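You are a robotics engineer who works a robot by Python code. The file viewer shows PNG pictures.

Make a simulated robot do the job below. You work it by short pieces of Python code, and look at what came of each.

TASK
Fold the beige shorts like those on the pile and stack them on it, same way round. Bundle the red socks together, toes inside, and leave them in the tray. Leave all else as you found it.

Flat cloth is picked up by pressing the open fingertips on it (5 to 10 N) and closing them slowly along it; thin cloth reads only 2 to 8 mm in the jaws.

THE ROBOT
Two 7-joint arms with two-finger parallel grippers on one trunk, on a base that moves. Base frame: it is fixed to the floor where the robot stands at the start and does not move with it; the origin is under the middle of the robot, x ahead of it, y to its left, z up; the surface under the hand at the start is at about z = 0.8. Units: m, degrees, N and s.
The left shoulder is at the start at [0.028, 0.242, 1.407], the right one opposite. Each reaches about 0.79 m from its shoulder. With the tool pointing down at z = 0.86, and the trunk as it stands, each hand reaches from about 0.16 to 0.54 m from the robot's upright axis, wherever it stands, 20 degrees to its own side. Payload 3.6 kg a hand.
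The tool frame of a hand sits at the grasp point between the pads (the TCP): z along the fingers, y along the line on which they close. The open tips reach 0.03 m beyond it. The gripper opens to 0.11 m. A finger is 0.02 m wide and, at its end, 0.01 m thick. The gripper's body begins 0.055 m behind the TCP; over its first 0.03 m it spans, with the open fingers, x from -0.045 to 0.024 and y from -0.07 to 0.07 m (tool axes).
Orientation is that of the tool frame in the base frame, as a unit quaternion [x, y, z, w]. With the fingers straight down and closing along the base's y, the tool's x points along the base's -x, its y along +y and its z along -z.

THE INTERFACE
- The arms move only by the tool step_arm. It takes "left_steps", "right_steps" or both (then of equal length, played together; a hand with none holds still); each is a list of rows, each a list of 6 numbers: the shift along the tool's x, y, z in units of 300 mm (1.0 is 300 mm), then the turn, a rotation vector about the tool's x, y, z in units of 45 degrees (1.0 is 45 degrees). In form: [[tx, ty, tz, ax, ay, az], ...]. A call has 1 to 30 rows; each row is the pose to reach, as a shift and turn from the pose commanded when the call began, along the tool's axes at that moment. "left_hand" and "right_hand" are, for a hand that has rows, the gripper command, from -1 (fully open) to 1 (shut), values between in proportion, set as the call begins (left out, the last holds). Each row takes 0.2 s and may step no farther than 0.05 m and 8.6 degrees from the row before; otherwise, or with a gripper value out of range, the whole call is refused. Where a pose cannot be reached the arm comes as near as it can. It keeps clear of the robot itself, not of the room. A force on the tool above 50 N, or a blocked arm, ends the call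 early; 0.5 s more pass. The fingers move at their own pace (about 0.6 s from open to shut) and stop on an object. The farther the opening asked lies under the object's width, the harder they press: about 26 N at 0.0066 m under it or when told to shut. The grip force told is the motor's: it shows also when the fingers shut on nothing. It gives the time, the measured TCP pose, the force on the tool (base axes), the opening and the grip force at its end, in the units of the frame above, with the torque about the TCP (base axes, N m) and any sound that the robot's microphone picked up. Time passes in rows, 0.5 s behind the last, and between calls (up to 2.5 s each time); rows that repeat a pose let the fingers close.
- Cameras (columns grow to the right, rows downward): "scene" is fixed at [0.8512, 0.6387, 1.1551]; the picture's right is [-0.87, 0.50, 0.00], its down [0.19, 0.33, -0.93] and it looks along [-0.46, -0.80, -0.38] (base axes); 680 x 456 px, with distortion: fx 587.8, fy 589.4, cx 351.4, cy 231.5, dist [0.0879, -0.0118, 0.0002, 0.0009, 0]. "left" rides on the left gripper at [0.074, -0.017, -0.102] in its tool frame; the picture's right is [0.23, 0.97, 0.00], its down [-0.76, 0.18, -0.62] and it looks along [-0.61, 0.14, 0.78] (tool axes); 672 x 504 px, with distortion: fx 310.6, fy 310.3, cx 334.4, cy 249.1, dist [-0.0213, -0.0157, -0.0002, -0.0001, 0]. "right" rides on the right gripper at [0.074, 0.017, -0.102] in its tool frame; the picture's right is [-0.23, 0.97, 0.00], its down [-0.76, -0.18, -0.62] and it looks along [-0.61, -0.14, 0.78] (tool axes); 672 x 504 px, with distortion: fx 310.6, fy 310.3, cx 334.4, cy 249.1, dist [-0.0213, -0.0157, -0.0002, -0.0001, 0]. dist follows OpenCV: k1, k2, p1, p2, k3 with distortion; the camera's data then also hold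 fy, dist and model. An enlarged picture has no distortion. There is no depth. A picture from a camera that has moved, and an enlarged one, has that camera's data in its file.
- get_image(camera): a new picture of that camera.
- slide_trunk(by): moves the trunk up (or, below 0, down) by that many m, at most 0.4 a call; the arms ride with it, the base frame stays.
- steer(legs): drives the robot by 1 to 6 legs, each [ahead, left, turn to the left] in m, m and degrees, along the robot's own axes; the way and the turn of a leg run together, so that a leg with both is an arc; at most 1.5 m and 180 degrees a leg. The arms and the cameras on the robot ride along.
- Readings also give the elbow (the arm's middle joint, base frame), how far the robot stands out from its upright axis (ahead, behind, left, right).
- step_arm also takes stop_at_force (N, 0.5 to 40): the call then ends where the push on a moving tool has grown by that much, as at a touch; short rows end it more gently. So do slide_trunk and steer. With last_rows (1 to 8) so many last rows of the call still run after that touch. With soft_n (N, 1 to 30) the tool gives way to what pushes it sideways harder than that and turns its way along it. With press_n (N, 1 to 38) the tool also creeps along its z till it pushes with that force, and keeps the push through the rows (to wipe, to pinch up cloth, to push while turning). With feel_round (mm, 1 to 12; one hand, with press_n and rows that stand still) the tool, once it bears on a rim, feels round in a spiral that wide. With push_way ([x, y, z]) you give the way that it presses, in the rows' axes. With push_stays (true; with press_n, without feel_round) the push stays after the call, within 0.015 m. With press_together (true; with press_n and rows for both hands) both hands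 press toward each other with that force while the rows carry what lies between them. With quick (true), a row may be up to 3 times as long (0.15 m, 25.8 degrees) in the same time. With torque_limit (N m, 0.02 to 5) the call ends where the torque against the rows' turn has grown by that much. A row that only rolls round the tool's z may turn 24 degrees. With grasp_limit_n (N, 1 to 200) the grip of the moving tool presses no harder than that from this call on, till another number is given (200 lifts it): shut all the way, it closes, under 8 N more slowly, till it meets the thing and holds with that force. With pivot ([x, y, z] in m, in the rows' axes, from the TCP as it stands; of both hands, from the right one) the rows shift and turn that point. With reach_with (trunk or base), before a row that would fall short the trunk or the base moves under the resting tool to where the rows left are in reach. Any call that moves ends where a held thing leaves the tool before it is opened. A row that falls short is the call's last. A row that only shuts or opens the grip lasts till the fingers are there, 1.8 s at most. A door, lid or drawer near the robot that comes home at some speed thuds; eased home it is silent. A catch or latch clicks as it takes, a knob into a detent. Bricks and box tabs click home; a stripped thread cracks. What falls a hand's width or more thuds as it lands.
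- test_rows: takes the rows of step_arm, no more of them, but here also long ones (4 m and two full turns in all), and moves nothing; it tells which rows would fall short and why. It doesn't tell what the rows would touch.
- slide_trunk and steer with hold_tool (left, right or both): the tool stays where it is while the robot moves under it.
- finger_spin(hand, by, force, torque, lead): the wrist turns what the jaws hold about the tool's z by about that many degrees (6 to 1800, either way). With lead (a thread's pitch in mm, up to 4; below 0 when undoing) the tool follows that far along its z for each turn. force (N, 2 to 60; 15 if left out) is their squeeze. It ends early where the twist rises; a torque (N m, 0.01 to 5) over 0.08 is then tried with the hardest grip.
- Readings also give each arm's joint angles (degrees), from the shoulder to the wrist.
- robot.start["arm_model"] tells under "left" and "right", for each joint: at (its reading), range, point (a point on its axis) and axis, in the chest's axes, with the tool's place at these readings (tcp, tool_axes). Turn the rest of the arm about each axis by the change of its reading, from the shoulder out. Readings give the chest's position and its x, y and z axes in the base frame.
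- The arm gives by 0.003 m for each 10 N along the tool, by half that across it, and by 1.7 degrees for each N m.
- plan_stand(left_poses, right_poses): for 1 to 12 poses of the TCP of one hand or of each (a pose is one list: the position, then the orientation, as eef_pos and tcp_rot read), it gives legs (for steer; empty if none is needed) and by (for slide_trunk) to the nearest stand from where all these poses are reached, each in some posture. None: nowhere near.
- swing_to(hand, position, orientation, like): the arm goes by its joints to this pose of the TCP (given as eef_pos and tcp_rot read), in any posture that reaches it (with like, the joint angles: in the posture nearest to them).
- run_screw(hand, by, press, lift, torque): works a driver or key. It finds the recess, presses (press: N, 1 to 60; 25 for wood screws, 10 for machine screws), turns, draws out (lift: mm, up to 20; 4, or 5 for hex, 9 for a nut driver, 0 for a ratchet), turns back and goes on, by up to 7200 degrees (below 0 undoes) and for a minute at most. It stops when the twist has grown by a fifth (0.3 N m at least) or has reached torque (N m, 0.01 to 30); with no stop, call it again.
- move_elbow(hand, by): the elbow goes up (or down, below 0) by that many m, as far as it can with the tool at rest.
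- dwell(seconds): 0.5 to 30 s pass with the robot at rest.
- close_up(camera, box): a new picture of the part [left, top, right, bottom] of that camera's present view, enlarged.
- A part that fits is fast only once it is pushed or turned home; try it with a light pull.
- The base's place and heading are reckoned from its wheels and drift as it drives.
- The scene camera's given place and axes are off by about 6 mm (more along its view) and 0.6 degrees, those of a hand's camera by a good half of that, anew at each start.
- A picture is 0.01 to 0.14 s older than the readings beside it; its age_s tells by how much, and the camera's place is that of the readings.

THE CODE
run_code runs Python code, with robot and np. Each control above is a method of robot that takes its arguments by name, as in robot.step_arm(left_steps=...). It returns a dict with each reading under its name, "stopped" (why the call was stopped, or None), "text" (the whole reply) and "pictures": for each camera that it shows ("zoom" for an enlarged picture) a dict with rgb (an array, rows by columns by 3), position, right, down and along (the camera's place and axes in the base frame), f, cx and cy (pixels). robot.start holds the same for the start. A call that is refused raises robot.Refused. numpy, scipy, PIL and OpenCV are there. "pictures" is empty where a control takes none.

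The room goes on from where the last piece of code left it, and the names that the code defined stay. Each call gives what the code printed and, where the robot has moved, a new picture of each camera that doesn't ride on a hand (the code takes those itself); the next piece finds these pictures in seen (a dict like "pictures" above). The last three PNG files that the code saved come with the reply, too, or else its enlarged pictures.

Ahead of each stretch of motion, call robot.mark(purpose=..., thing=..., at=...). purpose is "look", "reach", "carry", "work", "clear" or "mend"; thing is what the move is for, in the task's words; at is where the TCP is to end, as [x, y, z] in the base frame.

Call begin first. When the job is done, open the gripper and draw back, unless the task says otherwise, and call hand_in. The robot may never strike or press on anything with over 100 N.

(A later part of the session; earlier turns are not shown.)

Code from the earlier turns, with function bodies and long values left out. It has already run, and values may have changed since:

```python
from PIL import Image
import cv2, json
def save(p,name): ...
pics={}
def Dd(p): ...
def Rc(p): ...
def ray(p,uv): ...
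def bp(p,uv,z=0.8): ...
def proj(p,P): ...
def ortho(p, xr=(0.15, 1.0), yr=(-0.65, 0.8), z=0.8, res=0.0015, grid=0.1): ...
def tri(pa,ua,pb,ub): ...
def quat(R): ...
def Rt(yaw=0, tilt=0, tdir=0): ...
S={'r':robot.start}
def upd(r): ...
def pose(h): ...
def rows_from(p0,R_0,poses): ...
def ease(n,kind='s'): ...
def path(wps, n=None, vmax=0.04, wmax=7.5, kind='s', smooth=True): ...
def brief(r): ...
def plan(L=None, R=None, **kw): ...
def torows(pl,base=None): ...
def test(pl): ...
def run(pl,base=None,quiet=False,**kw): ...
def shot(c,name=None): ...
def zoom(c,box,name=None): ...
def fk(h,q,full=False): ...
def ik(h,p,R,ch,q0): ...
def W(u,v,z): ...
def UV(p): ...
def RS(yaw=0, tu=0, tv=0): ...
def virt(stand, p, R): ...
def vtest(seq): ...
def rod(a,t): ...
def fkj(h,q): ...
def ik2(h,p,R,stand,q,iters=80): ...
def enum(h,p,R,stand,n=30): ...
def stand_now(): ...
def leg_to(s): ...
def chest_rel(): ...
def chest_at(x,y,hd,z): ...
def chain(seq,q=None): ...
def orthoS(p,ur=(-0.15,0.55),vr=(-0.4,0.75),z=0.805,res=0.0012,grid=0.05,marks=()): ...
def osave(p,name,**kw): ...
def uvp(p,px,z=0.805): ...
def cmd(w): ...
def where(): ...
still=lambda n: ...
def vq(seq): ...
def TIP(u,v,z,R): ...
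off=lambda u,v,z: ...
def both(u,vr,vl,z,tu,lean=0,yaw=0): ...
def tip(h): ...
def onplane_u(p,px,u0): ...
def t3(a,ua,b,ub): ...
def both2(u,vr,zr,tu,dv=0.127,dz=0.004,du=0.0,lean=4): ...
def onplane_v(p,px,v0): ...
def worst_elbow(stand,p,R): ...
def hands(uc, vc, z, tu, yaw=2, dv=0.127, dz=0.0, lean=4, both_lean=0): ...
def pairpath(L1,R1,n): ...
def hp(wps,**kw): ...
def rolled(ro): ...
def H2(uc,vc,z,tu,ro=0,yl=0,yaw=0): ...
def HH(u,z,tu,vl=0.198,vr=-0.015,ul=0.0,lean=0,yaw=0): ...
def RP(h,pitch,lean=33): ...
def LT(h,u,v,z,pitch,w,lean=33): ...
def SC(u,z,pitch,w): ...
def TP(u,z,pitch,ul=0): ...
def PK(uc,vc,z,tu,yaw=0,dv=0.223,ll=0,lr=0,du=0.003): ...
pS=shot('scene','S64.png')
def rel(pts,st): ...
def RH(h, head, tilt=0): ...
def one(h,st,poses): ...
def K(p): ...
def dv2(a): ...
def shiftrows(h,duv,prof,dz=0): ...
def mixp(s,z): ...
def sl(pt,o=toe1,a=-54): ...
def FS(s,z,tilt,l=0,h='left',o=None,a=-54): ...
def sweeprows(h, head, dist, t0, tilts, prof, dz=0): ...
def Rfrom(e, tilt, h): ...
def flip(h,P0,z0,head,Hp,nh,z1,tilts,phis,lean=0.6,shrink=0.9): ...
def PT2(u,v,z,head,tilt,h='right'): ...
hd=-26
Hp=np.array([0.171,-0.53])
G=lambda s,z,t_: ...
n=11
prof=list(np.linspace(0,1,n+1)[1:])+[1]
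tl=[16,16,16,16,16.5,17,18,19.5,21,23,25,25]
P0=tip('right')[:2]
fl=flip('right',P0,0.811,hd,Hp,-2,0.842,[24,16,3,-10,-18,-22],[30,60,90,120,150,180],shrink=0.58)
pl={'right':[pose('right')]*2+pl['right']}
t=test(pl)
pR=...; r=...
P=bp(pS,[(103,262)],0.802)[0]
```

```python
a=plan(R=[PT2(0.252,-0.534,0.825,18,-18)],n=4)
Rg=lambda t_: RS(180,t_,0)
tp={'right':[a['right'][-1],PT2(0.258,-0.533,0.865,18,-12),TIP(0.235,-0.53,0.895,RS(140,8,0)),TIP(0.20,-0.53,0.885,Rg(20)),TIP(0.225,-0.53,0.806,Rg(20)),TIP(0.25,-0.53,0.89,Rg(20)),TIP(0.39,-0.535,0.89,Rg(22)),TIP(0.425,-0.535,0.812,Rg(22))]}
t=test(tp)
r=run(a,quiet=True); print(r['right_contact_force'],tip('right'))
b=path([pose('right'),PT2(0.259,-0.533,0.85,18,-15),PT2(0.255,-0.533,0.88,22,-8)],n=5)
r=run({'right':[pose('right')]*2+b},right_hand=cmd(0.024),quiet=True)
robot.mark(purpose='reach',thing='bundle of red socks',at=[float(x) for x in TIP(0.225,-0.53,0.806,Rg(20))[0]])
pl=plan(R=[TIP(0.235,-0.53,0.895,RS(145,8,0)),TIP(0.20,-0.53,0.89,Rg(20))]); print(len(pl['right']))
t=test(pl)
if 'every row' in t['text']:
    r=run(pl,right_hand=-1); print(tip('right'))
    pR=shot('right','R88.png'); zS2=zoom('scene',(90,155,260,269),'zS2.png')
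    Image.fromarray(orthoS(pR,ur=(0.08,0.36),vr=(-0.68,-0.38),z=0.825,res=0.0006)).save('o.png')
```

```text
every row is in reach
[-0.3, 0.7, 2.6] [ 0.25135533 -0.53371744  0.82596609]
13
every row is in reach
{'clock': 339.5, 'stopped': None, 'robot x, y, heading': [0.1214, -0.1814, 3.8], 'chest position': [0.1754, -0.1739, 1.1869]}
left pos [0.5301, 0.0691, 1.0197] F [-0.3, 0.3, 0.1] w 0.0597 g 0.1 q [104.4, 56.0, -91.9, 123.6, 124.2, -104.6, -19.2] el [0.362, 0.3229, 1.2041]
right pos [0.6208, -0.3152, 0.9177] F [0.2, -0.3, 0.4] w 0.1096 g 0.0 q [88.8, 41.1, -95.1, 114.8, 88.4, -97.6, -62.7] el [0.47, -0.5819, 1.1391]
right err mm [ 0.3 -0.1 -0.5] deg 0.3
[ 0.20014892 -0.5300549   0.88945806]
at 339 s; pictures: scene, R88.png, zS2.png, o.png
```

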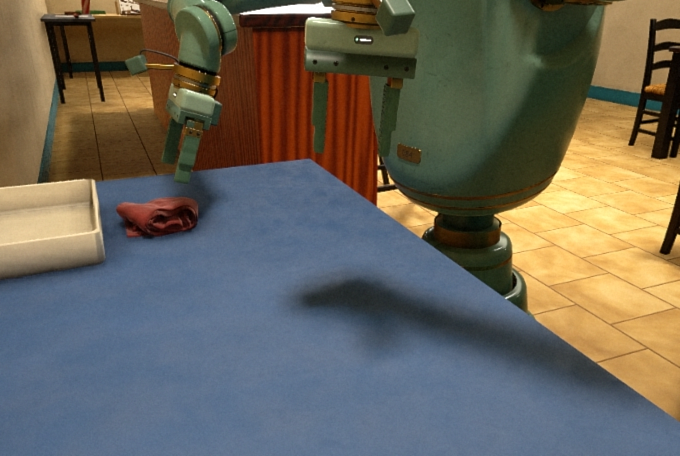

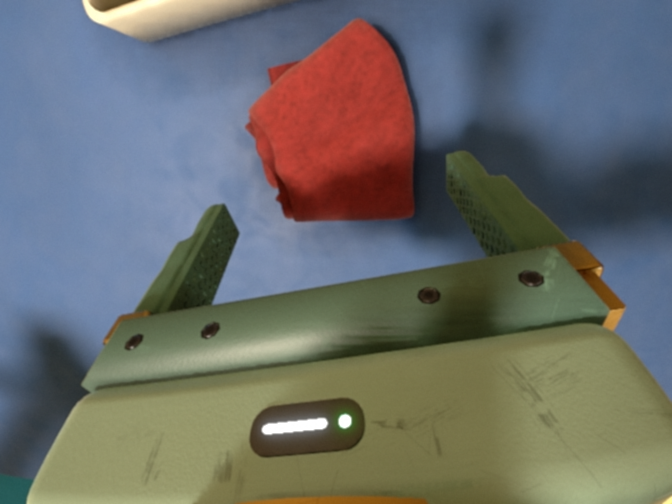

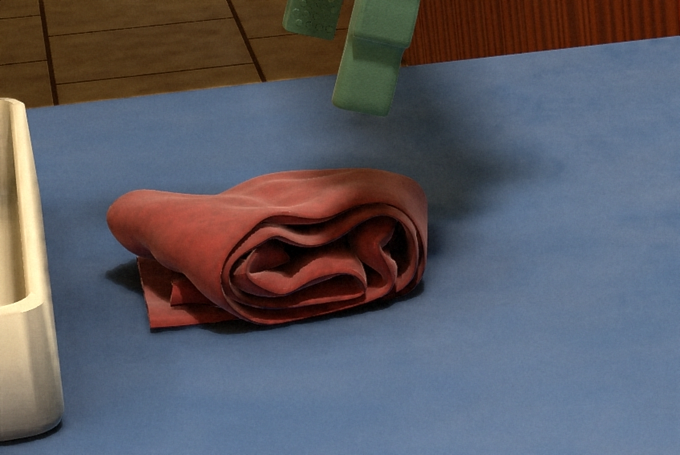

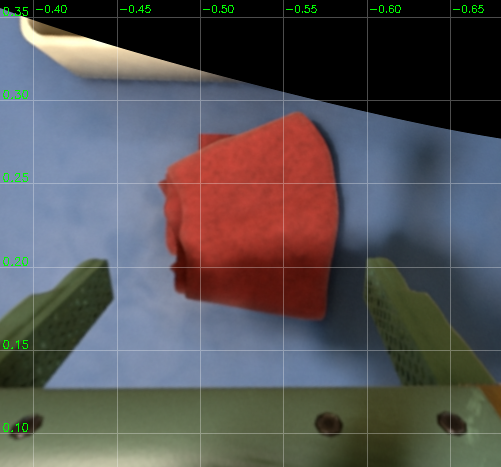

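```python
print(uvp(pR,[(262,160),(275,190),(413,150),(413,190),(250,122)],0.83).tolist())
print(uvp(pR,[(262,160),(275,190),(413,150),(413,190),(250,122)],0.815).tolist())
vG=-0.5305
Rq=RS(180+3,20,0)
pl=plan(R=[TIP(0.21,vG,0.856,Rq),TIP(0.227,vG,0.809,Rq)],n=6)
r=run(pl,quiet=True); print(r['right_contact_force'],tip('right'))
r=upd(robot.step_arm(right_steps=still(4),press_n=3)); print(r['right_contact_force'],tip('right'))
pR=shot('right','R89.png'); zS2=zoom('scene',(90,155,260,269),'zS2.png')
```

```text
[[0.2272, -0.4817], [0.2062, -0.4848], [0.2124, -0.5791], [0.1873, -0.5756], [0.2516, -0.4808]]
[[0.2273, -0.477], [0.2049, -0.4803], [0.2115, -0.5814], [0.1846, -0.5776], [0.2535, -0.476]]
[-0.2, -0.1, 0.7] [ 0.22687875 -0.53109743  0.8088108 ]
[-1.0, -1.3, 3.6] [ 0.22735629 -0.53080523  0.80780474]
at 342 s; pictures: scene, R89.png, zS2.png
```

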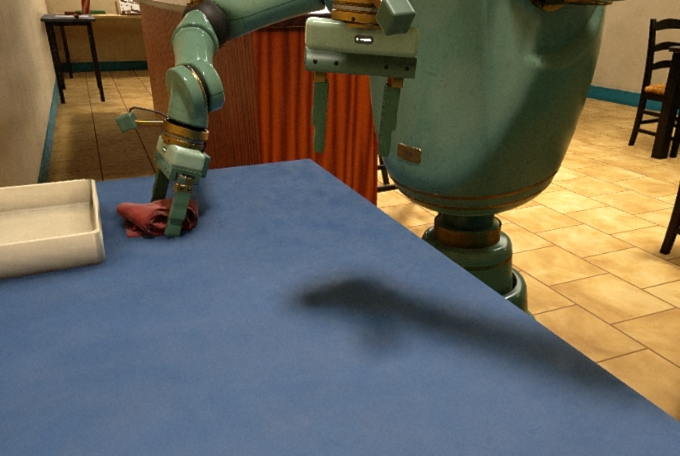

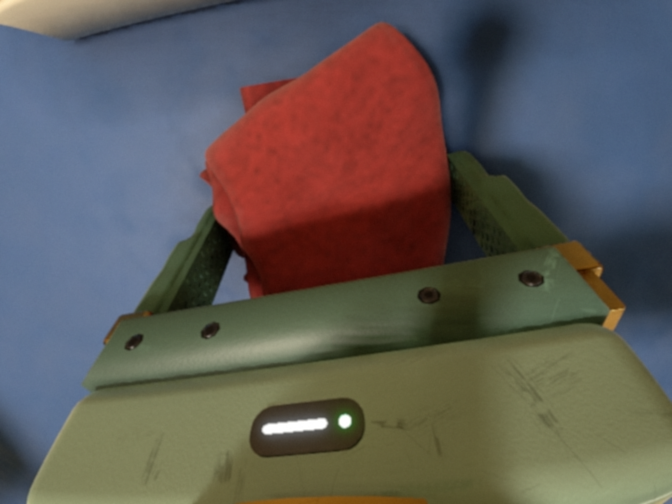

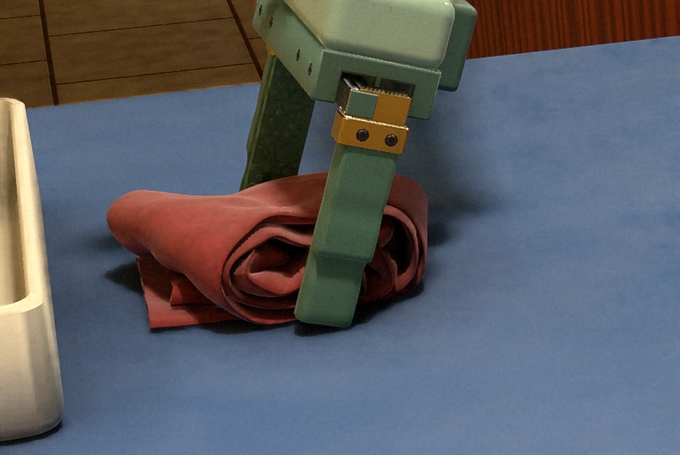

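```python
u0,v0,z0=tip('right')
pl={'right':[TIP(u0,v0,z0+0.0005,Rq)]*9}
r=run(pl,right_hand=cmd(0.06),grasp_limit_n=7); print(tip('right'))
pR=shot('right','R90.png'); zS2=zoom('scene',(90,155,260,269),'zS2.png')
```

```text
{'clock': 344.4, 'stopped': None, 'robot x, y, heading': [0.1214, -0.1814, 3.8], 'chest position': [0.1751, -0.1741, 1.1869]}
left pos [0.5299, 0.0689, 1.0199] F [-0.3, 0.1, 0.1] w 0.0597 g 0.0 q [104.4, 56.0, -91.9, 123.6, 124.2, -104.6, -19.2] el [0.362, 0.3229, 1.2041]
right pos [0.648, -0.3188, 0.8362] F [-0.5, 0.1, 2.3] w 0.0776 g 1.0 q [79.1, 37.4, -96.1, 102.1, 75.5, -87.0, -74.2] el [0.4688, -0.565, 1.0929]
right err mm [ 0.4  0.2 -0.3] deg 0.3
[ 0.22773591 -0.53074719  0.80801422]
at 345 s; pictures: scene, R90.png, zS2.png
```

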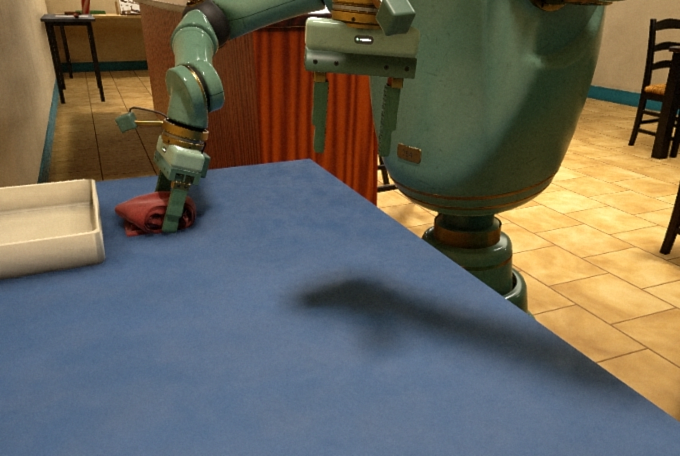

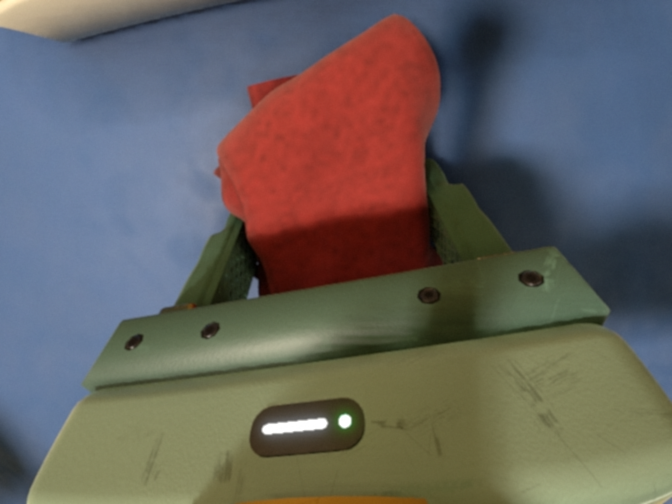

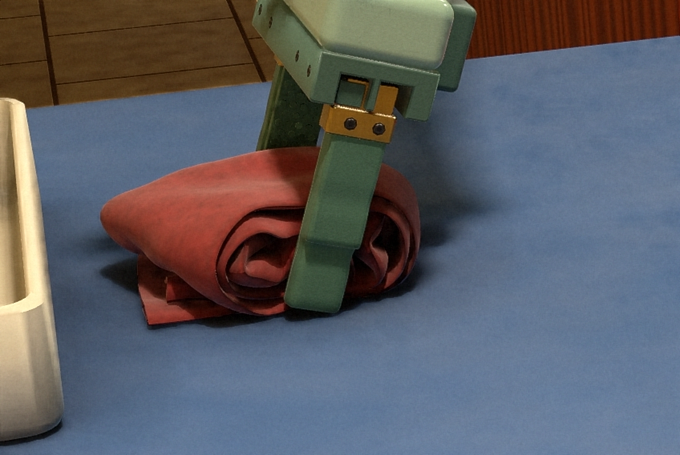

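```python
Rq2=RS(183,22,0)
robot.mark(purpose='carry',thing='bundle of red socks',at=[float(x) for x in TIP(0.425,-0.535,0.812,Rq2)[0]])
pl=plan(R=[TIP(0.226,vG,0.86,Rq),TIP(0.26,vG,0.915,Rq),TIP(0.36,-0.533,0.915,Rq2),TIP(0.42,-0.535,0.875,Rq2)],n=14)
pl={'right':[pose('right')]*2+pl['right']}
t=test(pl)
if 'every row' in t['text']:
    r=run(pl); print(tip('right'))
    pR=shot('right','R91.png'); zS2=zoom('scene',(0,120,240,281),'zS2.png')
    Image.fromarray(orthoS(pR,ur=(0.26,0.62),vr=(-0.72,-0.36),z=0.85,res=0.0007)).save('o.png')
```

```text
every row is in reach
{'clock': 348.5, 'stopped': None, 'robot x, y, heading': [0.1214, -0.1814, 3.8], 'chest position': [0.1754, -0.1741, 1.1869]}
left pos [0.5301, 0.0689, 1.0198] F [-0.3, 0.0, 0.0] w 0.0597 g 0.1 q [104.5, 56.0, -91.9, 123.6, 124.2, -104.6, -19.1] el [0.362, 0.3229, 1.2041]
right pos [0.8372, -0.3456, 0.9029] F [0.1, 0.1, 0.4] w 0.0608 g 0.1 q [85.4, 18.6, -83.6, 48.0, 86.9, -79.1, -117.3] el [0.5109, -0.468, 1.119]
right err mm [-0.4 -0.8  0.1] deg 0.2
[ 0.41966254 -0.5358907   0.87506204]
at 349 s; pictures: scene, R91.png, zS2.png, o.png
```

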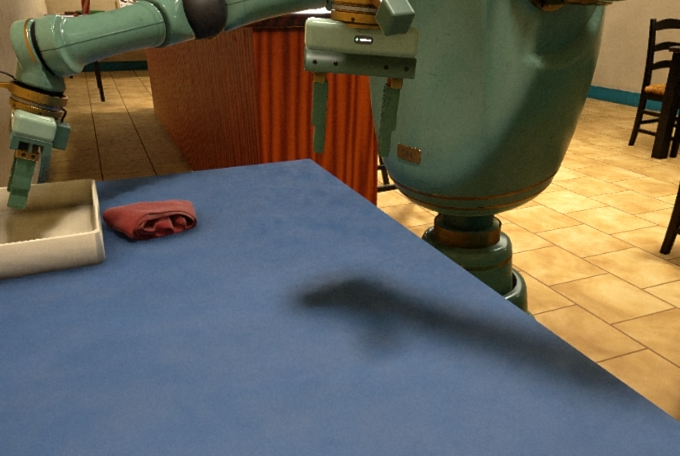

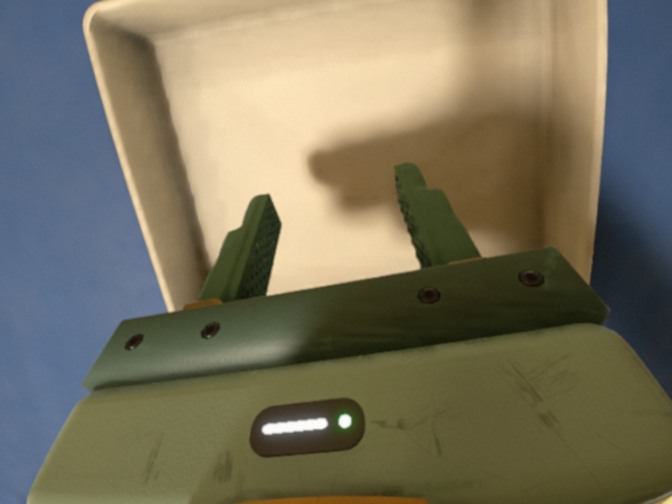

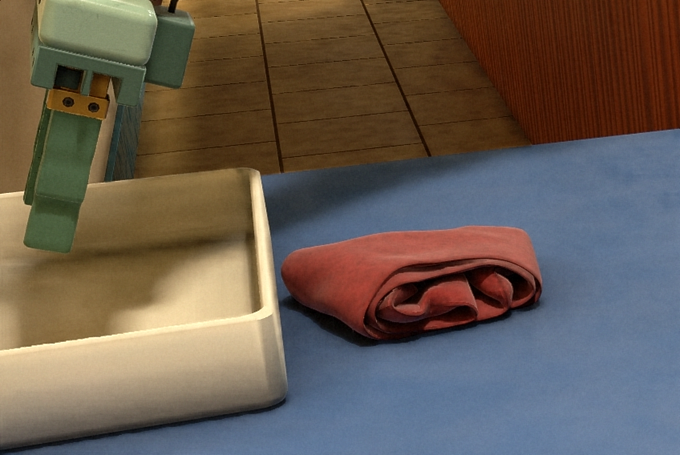

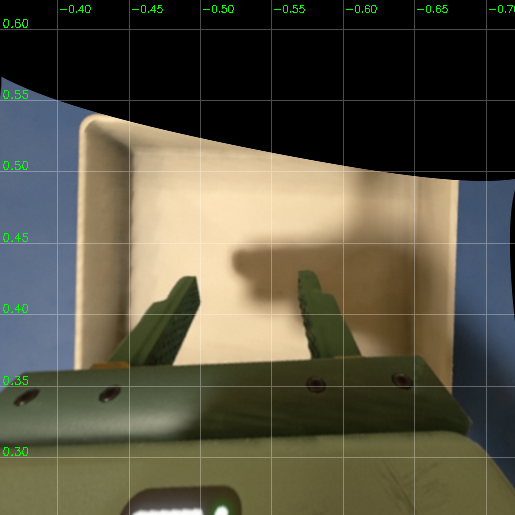

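```python
zS3=zoom('scene',(90,175,220,262),'zS3.png')
robot.mark(purpose='mend',thing='bundle of red socks',at=[float(x) for x in TIP(0.24,-0.53,0.808,Rq)[0]])
pl=plan(R=[TIP(0.36,-0.533,0.90,Rq2),TIP(0.215,-0.53,0.895,RS(183,18,0))])
t=test(pl)
if 'every row' in t['text']:
    r=run(pl,right_hand=-1,grasp_limit_n=20); print(tip('right'))
    pR=shot('right','R92.png')
    Image.fromarray(orthoS(pR,ur=(0.08,0.36),vr=(-0.68,-0.38),z=0.825,res=0.0006)).save('o.png')
```

```text
every row is in reach
{'clock': 350.3, 'stopped': None, 'robot x, y, heading': [0.1214, -0.1814, 3.8], 'chest position': [0.1754, -0.174, 1.1865]}
left pos [0.53, 0.0691, 1.0198] F [-0.6, 0.0, 0.1] w 0.0597 g 0.1 q [104.5, 56.0, -91.9, 123.6, 124.4, -104.7, -19.1] el [0.362, 0.3229, 1.2041]
right pos [0.6357, -0.3165, 0.9228] F [0.1, -0.5, 0.4] w 0.11 g 0.1 q [88.5, 40.4, -92.7, 110.9, 91.1, -98.2, -69.3] el [0.4729, -0.5778, 1.138]
right err mm [-0.7  0.4 -0.7] deg 0.4
[ 0.21442802 -0.529696    0.89432611]
at 350 s; pictures: scene, zS3.png, R92.png, o.png
```

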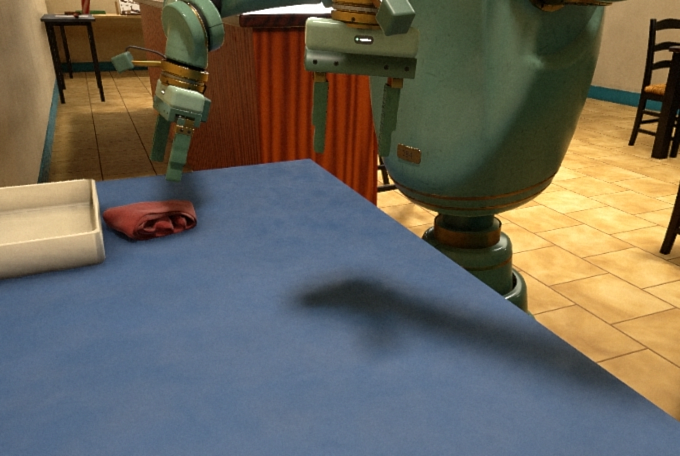

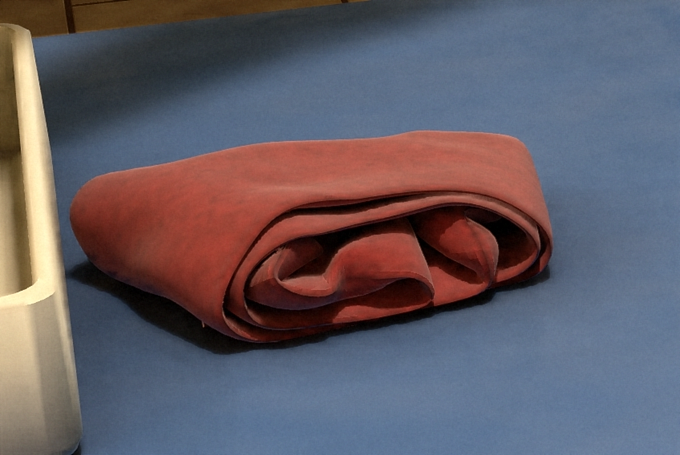

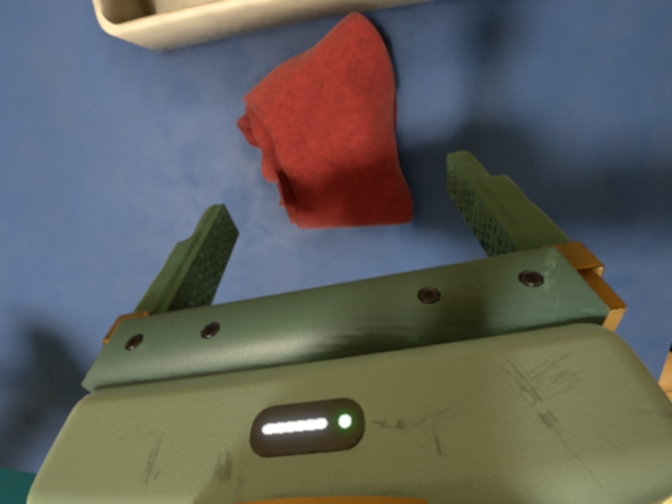

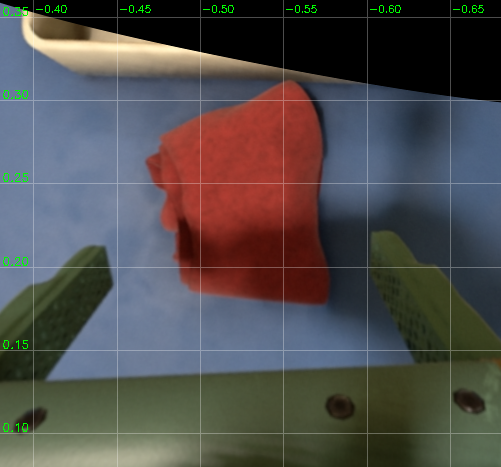

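```python
hd=3; E0=np.array([0.183,-0.528])
G=lambda s,z,t_: PT2(*(E0+s*dv2(hd)),z,hd,t_)
tp={'right':[G(0.025,0.87,12),G(0.035,0.815,12),G(0.06,0.814,25),PT2(0.25,-0.53,0.93,3,22),PT2(0.44,-0.54,0.90,3,25),PT2(0.44,-0.54,0.86,3,27),PT2(0.415,-0.54,0.822,3,27)]}
t=test(tp)
if 'every row' in t['text']:
    pl=plan(R=[TIP(0.208,-0.528,0.885,RS(130,14,0)),G(0.026,0.862,12)],n=13)
    pl['right']+=path([pl['right'][-1],G(0.035,0.819,12)],n=4)
    robot.mark(purpose='mend',thing='bundle of red socks',at=[float(x) for x in G(0.035,0.815,12)[0]])
    r=run(pl,right_hand=cmd(0.085),quiet=True); print(r['right_contact_force'],tip('right'))
    r=upd(robot.step_arm(right_steps=still(5),press_n=5)); brief(r); print(tip('right'))
    print(np.array(S['r']['right_wrist_torque'])@ (W(*dv2(hd+90),0)-W(0,0,0)))
    pR=shot('right','R93.png'); zS2=zoom('scene',(90,165,240,265),'zS2.png')
```

```text
every row is in reach
Traceback (most recent call last):
  File "code153", line 10, in <module>
    r=run(pl,right_hand=cmd(0.085),quiet=True); print(r['right_contact_force'],tip('right'))
  File "code7", line 53, in run
    r=upd(robot.step_arm(**torows(pl,base),**kw))
          ~~~~~~~~~~~~~~^^^^^^^^^^^^^^^^^^^^^^^^
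Refused: row 7 steps farther than a row can; nothing moved
at 350 s; pictures: scene
```

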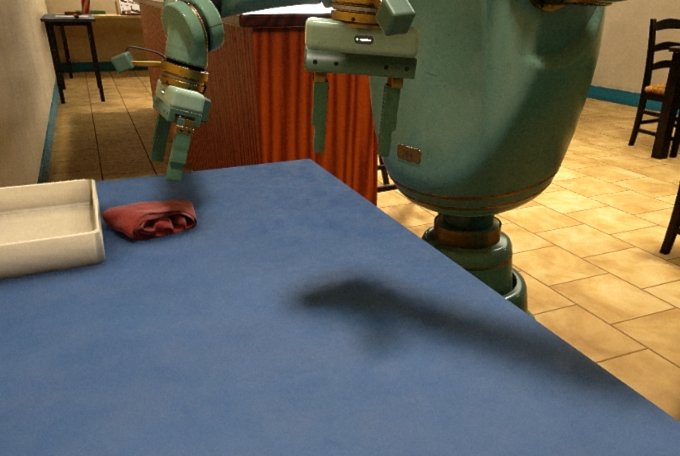

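```python
pl=plan(R=[TIP(0.208,-0.528,0.885,RS(130,14,0)),G(0.026,0.862,12)])
print(len(pl['right']))
pl['right']+=path([pl['right'][-1],G(0.035,0.819,12)],n=4)
r=run(pl,right_hand=cmd(0.085),quiet=True); print(r['right_contact_force'],tip('right'))
r=upd(robot.step_arm(right_steps=still(5),press_n=5)); brief(r); print(tip('right'))
print(np.array(S['r']['right_wrist_torque'])@ (W(*dv2(hd+90),0)-W(0,0,0)))
pR=shot('right','R93.png'); zS2=zoom('scene',(90,165,240,265),'zS2.png')
```

```text
16
[-0.3, -0.3, 0.7] [ 0.21817608 -0.52590898  0.81855903]
{'clock': 355.9, 'stopped': None, 'robot x, y, heading': [0.1214, -0.1814, 3.8], 'chest position': [0.1751, -0.174, 1.1871]}
left pos [0.5299, 0.069, 1.0198] F [-0.4, 0.0, -0.1] w 0.0597 g 0.0 q [104.4, 56.0, -91.9, 123.6, 124.2, -104.6, -19.2] el [0.362, 0.3229, 1.2041]
right pos [0.6439, -0.3139, 0.8449] F [-0.4, -0.2, 1.6] w 0.0846 g 0.1 q [81.8, 36.4, -95.8, 98.7, 87.6, -87.3, 10.2] el [0.4749, -0.5599, 1.1051]
[ 0.21908161 -0.52590646  0.81555903]
0.0006104853953485689
at 356 s; pictures: scene, R93.png, zS2.png
```

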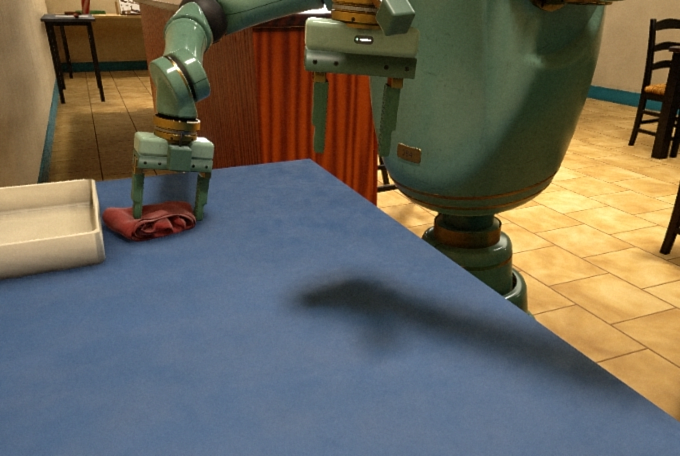

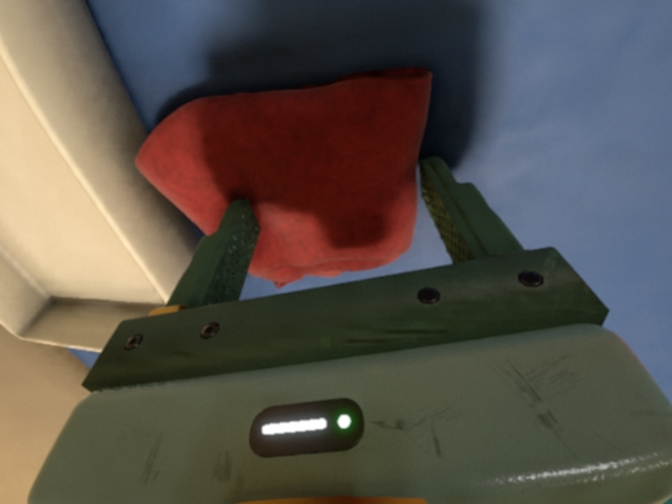

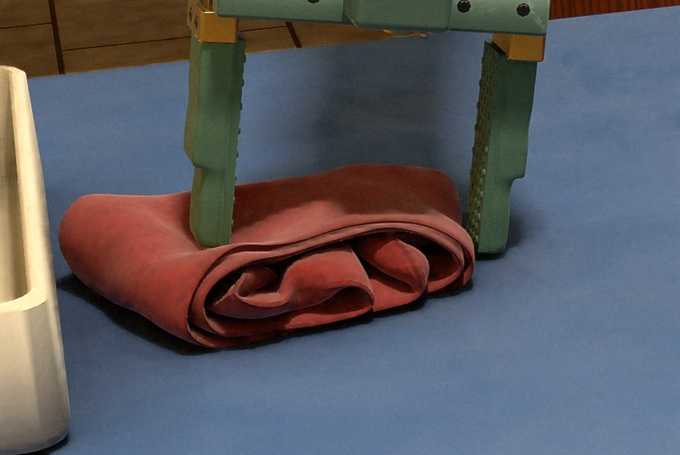

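```python
n=16; prof=list(np.linspace(0,1,n+1)[1:])+[1]
w=0.085-0.052*np.array(prof); tl=np.degrees(np.arcsin(0.0112/(w/2+0.01)))
print(np.round(tl,1))
r=upd(robot.step_arm(right_steps=sweeprows('right',hd,0.02,12,tl,prof,dz=-0.001),right_hand=1,press_n=4,grasp_limit_n=7)); brief(r); print(tip('right'))
pR=shot('right','R94.png'); zS2=zoom('scene',(90,165,240,265),'zS2.png')
```

```text
[12.7 13.1 13.6 14.1 14.6 15.2 15.8 16.5 17.2 18.  18.9 19.8 20.9 22.1
 23.5 25.  25. ]
{'clock': 360.2, 'stopped': None, 'robot x, y, heading': [0.1214, -0.1814, 3.8], 'chest position': [0.1751, -0.1741, 1.1872]}
left pos [0.5299, 0.069, 1.0199] F [-0.3, -0.1, 0.3] w 0.0597 g 0.0 q [104.4, 56.0, -91.9, 123.6, 124.2, -104.6, -19.2] el [0.362, 0.3229, 1.2041]
right pos [0.6566, -0.3145, 0.8428] F [0.5, -0.1, 2.3] w 0.0304 g 1.9 q [79.1, 37.8, -96.6, 103.7, 69.4, -85.0, 17.8] el [0.468, -0.567, 1.0939]
[ 0.23813648 -0.52464374  0.81559069]
at 361 s; pictures: scene, R94.png, zS2.png
```

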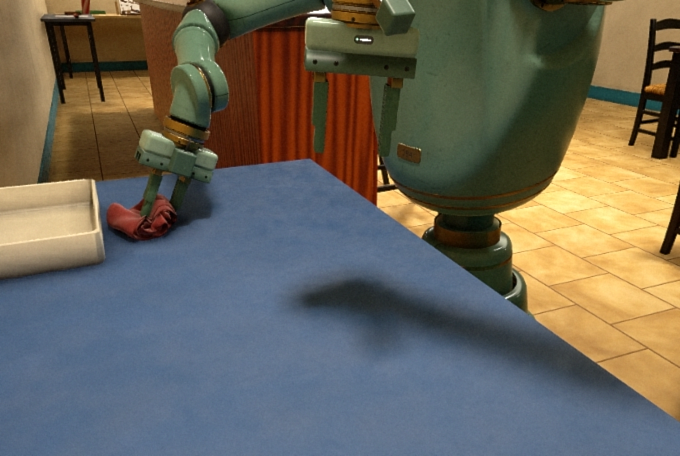

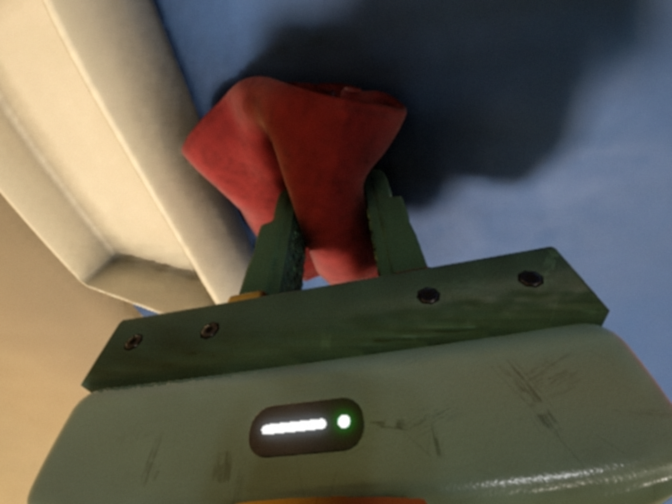

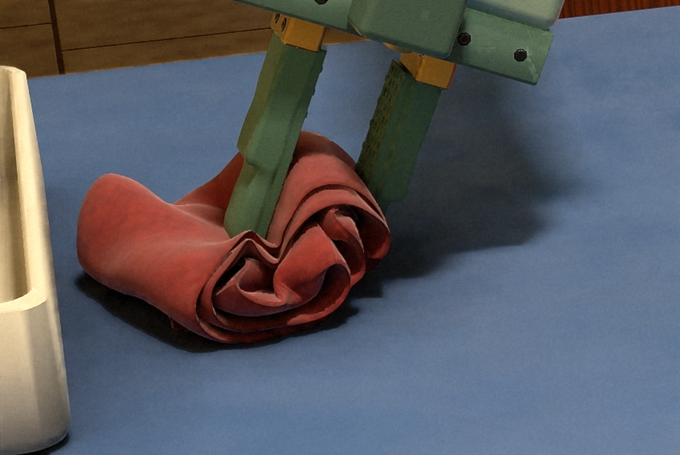

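```python
robot.mark(purpose='carry',thing='bundle of red socks',at=[float(x) for x in PT2(0.42,-0.54,0.825,3,27)[0]])
u0,v0,z0=tip('right')
r=run({'right':[pose('right')]*2+path([pose('right'),PT2(u0-0.012,v0,0.85,3,25)],n=4)},right_hand=1,grasp_limit_n=15,quiet=True)
print(r['right_gripper_width'],r['right_grip_force'],r['right_contact_force'])
if r['right_gripper_width']>0.006 and r['right_grip_force']>8:
    pl=plan(R=[PT2(0.235,-0.527,0.915,3,24),PT2(0.32,-0.533,0.94,3,24),PT2(0.435,-0.54,0.905,3,26)],n=13)
    t=test(pl)
    if 'every row' in t['text']:
        r=run(pl); print(tip('right'))
pR=shot('right','R95.png'); zS2=zoom('scene',(0,120,200,254),'zS2.png')
```

```text
0.0172 13.5 [0.0, 0.0, 0.2]
every row is in reach
{'clock': 365.5, 'stopped': None, 'robot x, y, heading': [0.1214, -0.1814, 3.8], 'chest position': [0.1753, -0.1739, 1.1871]}
left pos [0.5301, 0.0691, 1.0198] F [0.0, 0.0, 0.5] w 0.0597 g 0.0 q [104.4, 56.0, -91.9, 123.6, 124.2, -104.6, -19.2] el [0.362, 0.322, 1.2042]
right pos [0.8502, -0.353, 0.9325] F [0.2, -0.1, 0.1] w 0.0172 g 14.5 q [87.2, 20.9, -82.4, 50.6, 85.3, -77.5, -27.7] el [0.511, -0.4801, 1.1289]
right err mm [ 0.3 -1.   0.5] deg 0.4
[ 0.43520854 -0.54093683  0.90546082]
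at 366 s; pictures: scene, R95.png, zS2.png
```

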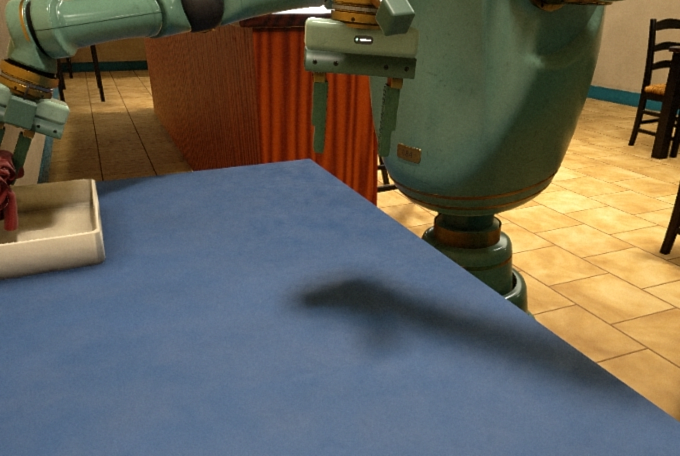

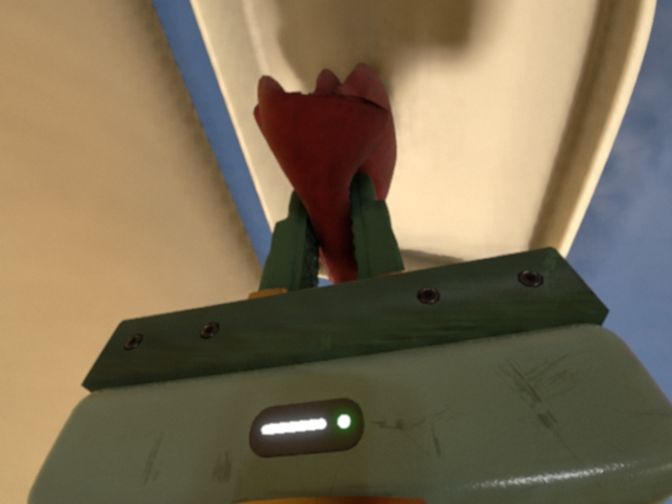

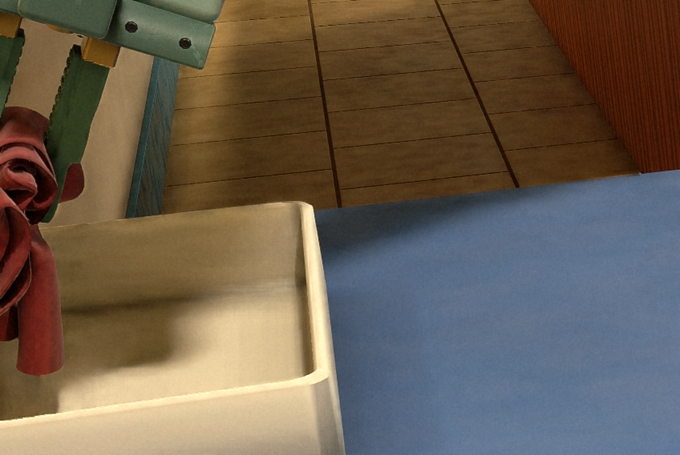

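```python
for v_ in (-0.47,-0.49,-0.52): print(v_, onplane_v(zS2,[(40,373),(8,340),(45,222)],v_))
wp=[PT2(0.468,-0.54,0.897,3,33),PT2(0.462,-0.54,0.882,3,33),PT2(0.44,-0.54,0.868,3,31),PT2(0.418,-0.54,0.848,3,28),PT2(0.405,-0.54,0.824,3,26)]
t=test({'right':wp})
```

```text
-0.47 [[ 0.442 -0.47   0.836]
 [ 0.451 -0.47   0.852]
 [ 0.428 -0.47   0.901]]
-0.49 [[ 0.445 -0.49   0.829]
 [ 0.454 -0.49   0.846]
 [ 0.43  -0.49   0.895]]
-0.52 [[ 0.449 -0.52   0.819]
 [ 0.458 -0.52   0.836]
 [ 0.434 -0.52   0.887]]
every row is in reach
at 366 s; pictures: scene
```

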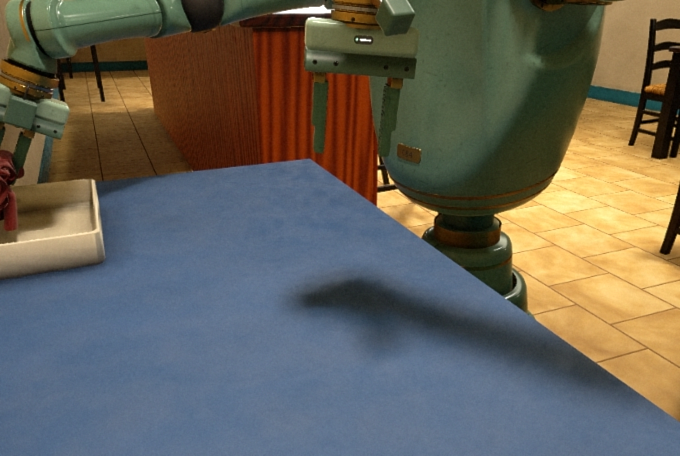

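```python
pl=plan(R=wp,n=14); t=test(pl)
if 'every row' in t['text']:
    r=run(pl); print(tip('right'))
pR=shot('right','R96.png'); zS2=zoom('scene',(0,150,150,250),'zS2.png')
```

```text
every row is in reach
{'clock': 369.9, 'stopped': None, 'robot x, y, heading': [0.1214, -0.1814, 3.8], 'chest position': [0.175, -0.1739, 1.1873]}
left pos [0.5299, 0.0691, 1.0197] F [0.3, 0.1, 0.3] w 0.0597 g 0.1 q [104.4, 56.0, -92.0, 123.5, 124.2, -104.6, -19.2] el [0.3619, 0.3231, 1.204]
right pos [0.8199, -0.3483, 0.8514] F [0.5, -0.3, 3.3] w 0.0172 g 14.4 q [80.2, 23.4, -87.5, 57.1, 76.8, -68.6, -21.4] el [0.498, -0.493, 1.0931]
right err mm [-0.2  0.3  0.4] deg 0.3
[ 0.40488282 -0.53976339  0.82451078]
at 370 s; pictures: scene, R96.png, zS2.png
```

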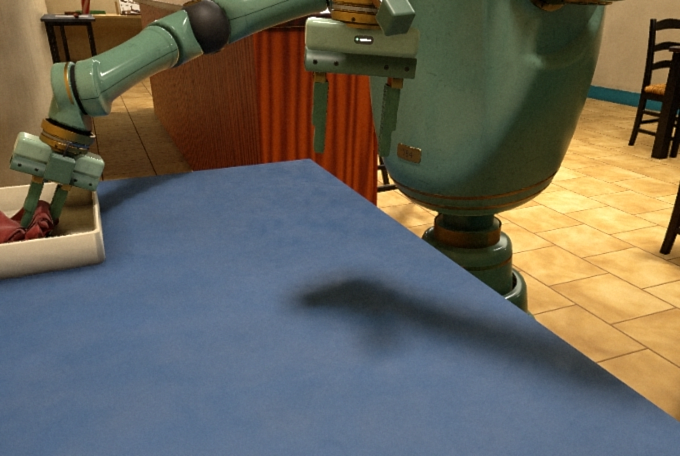

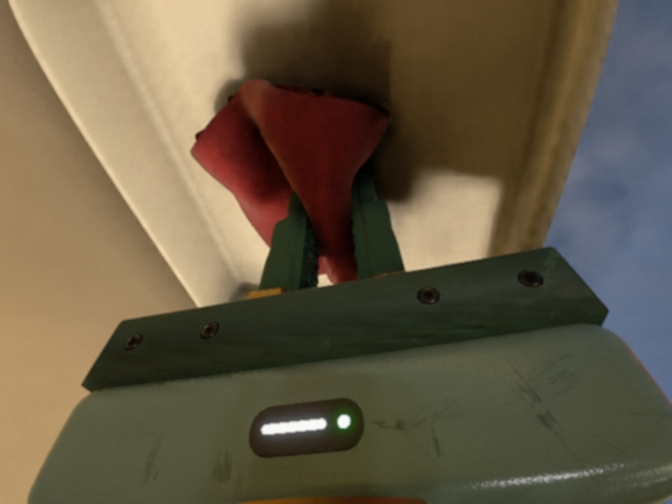

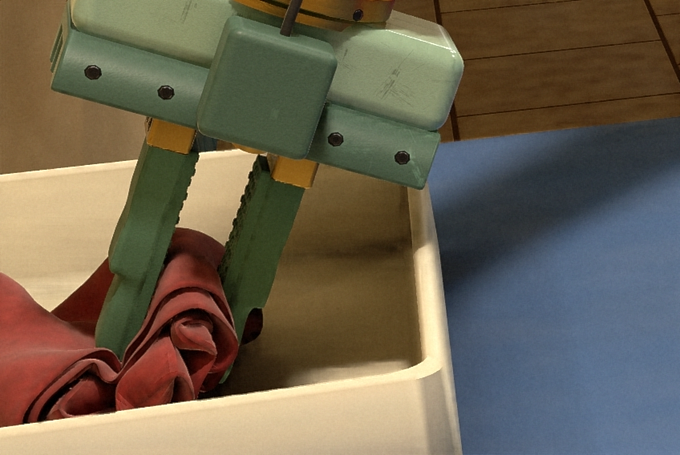

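```python
robot.mark(purpose='clear',thing='bundle of red socks',at=[float(x) for x in PT2(0.36,-0.56,0.96,3,18)[0]])
a=path([pose('right'),PT2(0.404,-0.54,0.829,3,25)],n=3)
b=path([a[-1],PT2(0.392,-0.54,0.865,3,23),PT2(0.375,-0.535,0.94,3,20)],n=7)
pl={'right':a+b}; t=test(pl)
if 'every row' in t['text']:
    r=run(pl,right_hand=cmd(0.055),grasp_limit_n=200); print(tip('right'))
pR=shot('right','R97.png'); zS2=zoom('scene',(0,170,130,257),'zS2.png')
Image.fromarray(orthoS(pR,ur=(0.28,0.58),vr=(-0.70,-0.38),z=0.83,res=0.0006)).save('o.png')
```

```text
every row is in reach
{'clock': 372.5, 'stopped': None, 'robot x, y, heading': [0.1214, -0.1814, 3.8], 'chest position': [0.1754, -0.174, 1.1864]}
left pos [0.53, 0.0689, 1.0198] F [0.1, -0.2, 0.1] w 0.0597 g 0.0 q [104.6, 56.0, -91.9, 123.6, 124.4, -104.7, -19.1] el [0.3619, 0.3231, 1.204]
right pos [0.794, -0.3403, 0.9675] F [0.3, 0.0, 0.2] w 0.0554 g 0.1 q [92.0, 28.4, -85.6, 69.9, 95.6, -90.6, -12.7] el [0.503, -0.519, 1.1532]
right err mm [ 0.2  0.1 -0.7] deg 0.2
[ 0.37526395 -0.53487533  0.93933114]
at 372 s; pictures: scene, R97.png, zS2.png, o.png
```

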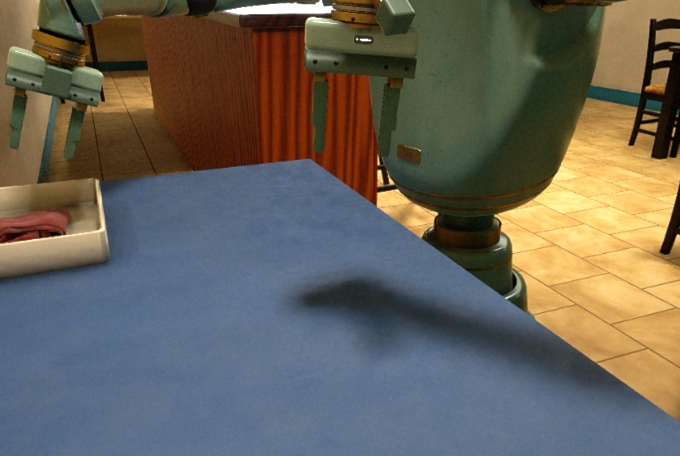

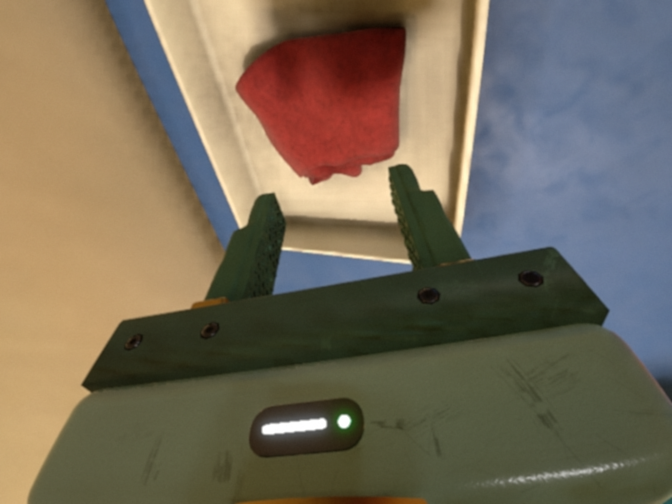

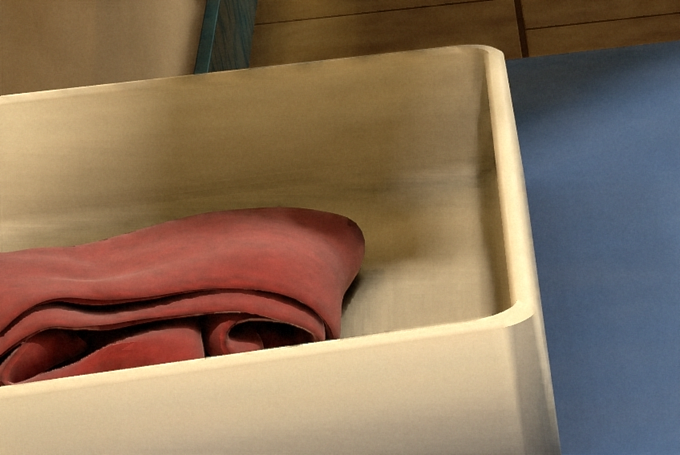

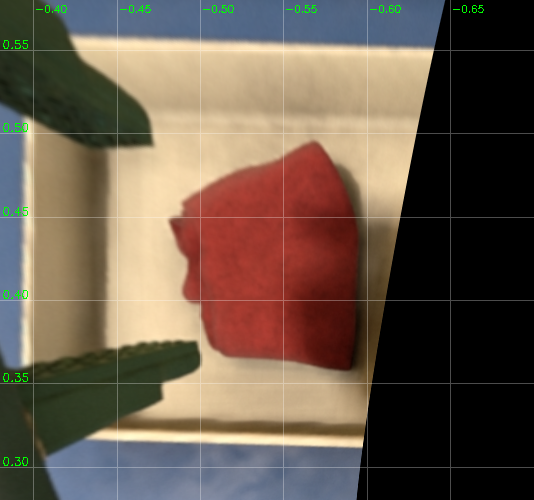

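```python
zR=zoom('right',(210,10,440,200),'zR.png')
pS2=shot('scene')
print('tray corner before',uvp(pS,[(103,262)],0.802),'now',uvp(pS2,[(108,261)],0.802))
a=pS['rgb'][160:300,0:240]; b=pS2['rgb'][160:300,0:240]
Image.fromarray(cv2.resize(np.vstack([a,b]),None,fx=3,fy=3,interpolation=cv2.INTER_CUBIC)).save('cmp.png')
print(uvp(pR,[(236,88),(405,28),(397,152),(310,180)],0.825).tolist())
```

```text
tray corner before [[ 0.3323 -0.3848]] now [[ 0.3259 -0.3855]]
[[0.4984, -0.5681], [0.3588, -0.5892], [0.3687, -0.508], [0.4517, -0.4829]]
at 372 s; pictures: zR.png, cmp.png
```

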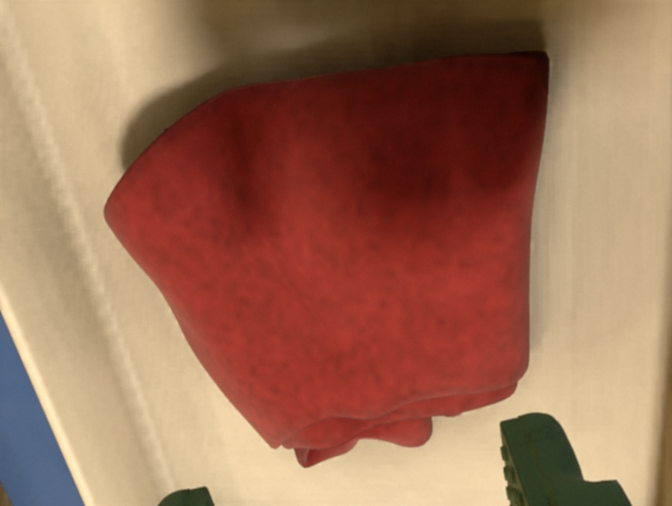

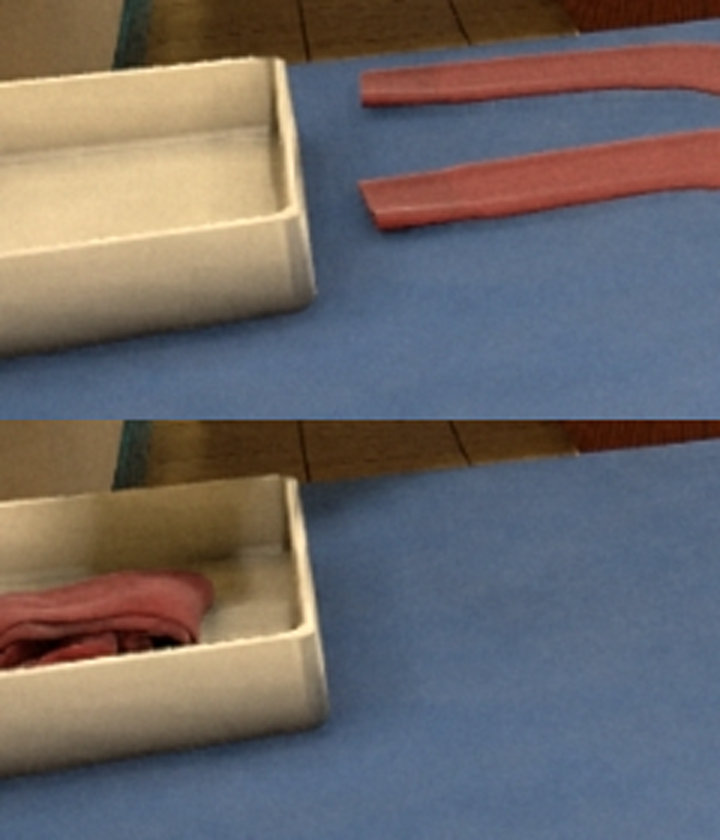

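```python
Rend=PT2(0.10,-0.66,1.02,0,5)
robot.mark(purpose='clear',thing='bundle of red socks',at=[float(x) for x in Rend[0]])
pl=plan(R=[PT2(0.27,-0.58,1.0,2,14),Rend]); pl['left']=[pose('left')]*len(pl['right'])
t=test(pl)
if 'every row' in t['text']:
    r=run(pl,right_hand=-1,left_hand=-1)
pR=shot('right','R98.png'); pL=shot('left','L98.png'); zS2=zoom('scene',(0,170,130,257),'zS2.png')
```

```text
every row is in reach
{'clock': 375.2, 'stopped': None, 'robot x, y, heading': [0.1214, -0.1814, 3.8], 'chest position': [0.1753, -0.1741, 1.1864]}
left pos [0.53, 0.0689, 1.0196] F [-0.1, 0.2, 0.1] w 0.11 g 0.1 q [104.5, 56.0, -91.9, 123.6, 124.4, -104.7, -19.1] el [0.3619, 0.3231, 1.204]
right pos [0.5144, -0.4334, 1.0511] F [-0.2, 0.2, 0.4] w 0.11 g 0.0 q [110.3, 69.0, -90.6, 132.8, 133.4, -114.4, 21.6] el [0.3631, -0.6862, 1.2121]
right err mm [0.4 0.4 1.2] deg 0.3
left err mm [ 0.   0.  -0.2] deg 0.1
at 375 s; pictures: scene, R98.png, L98.png, zS2.png
```

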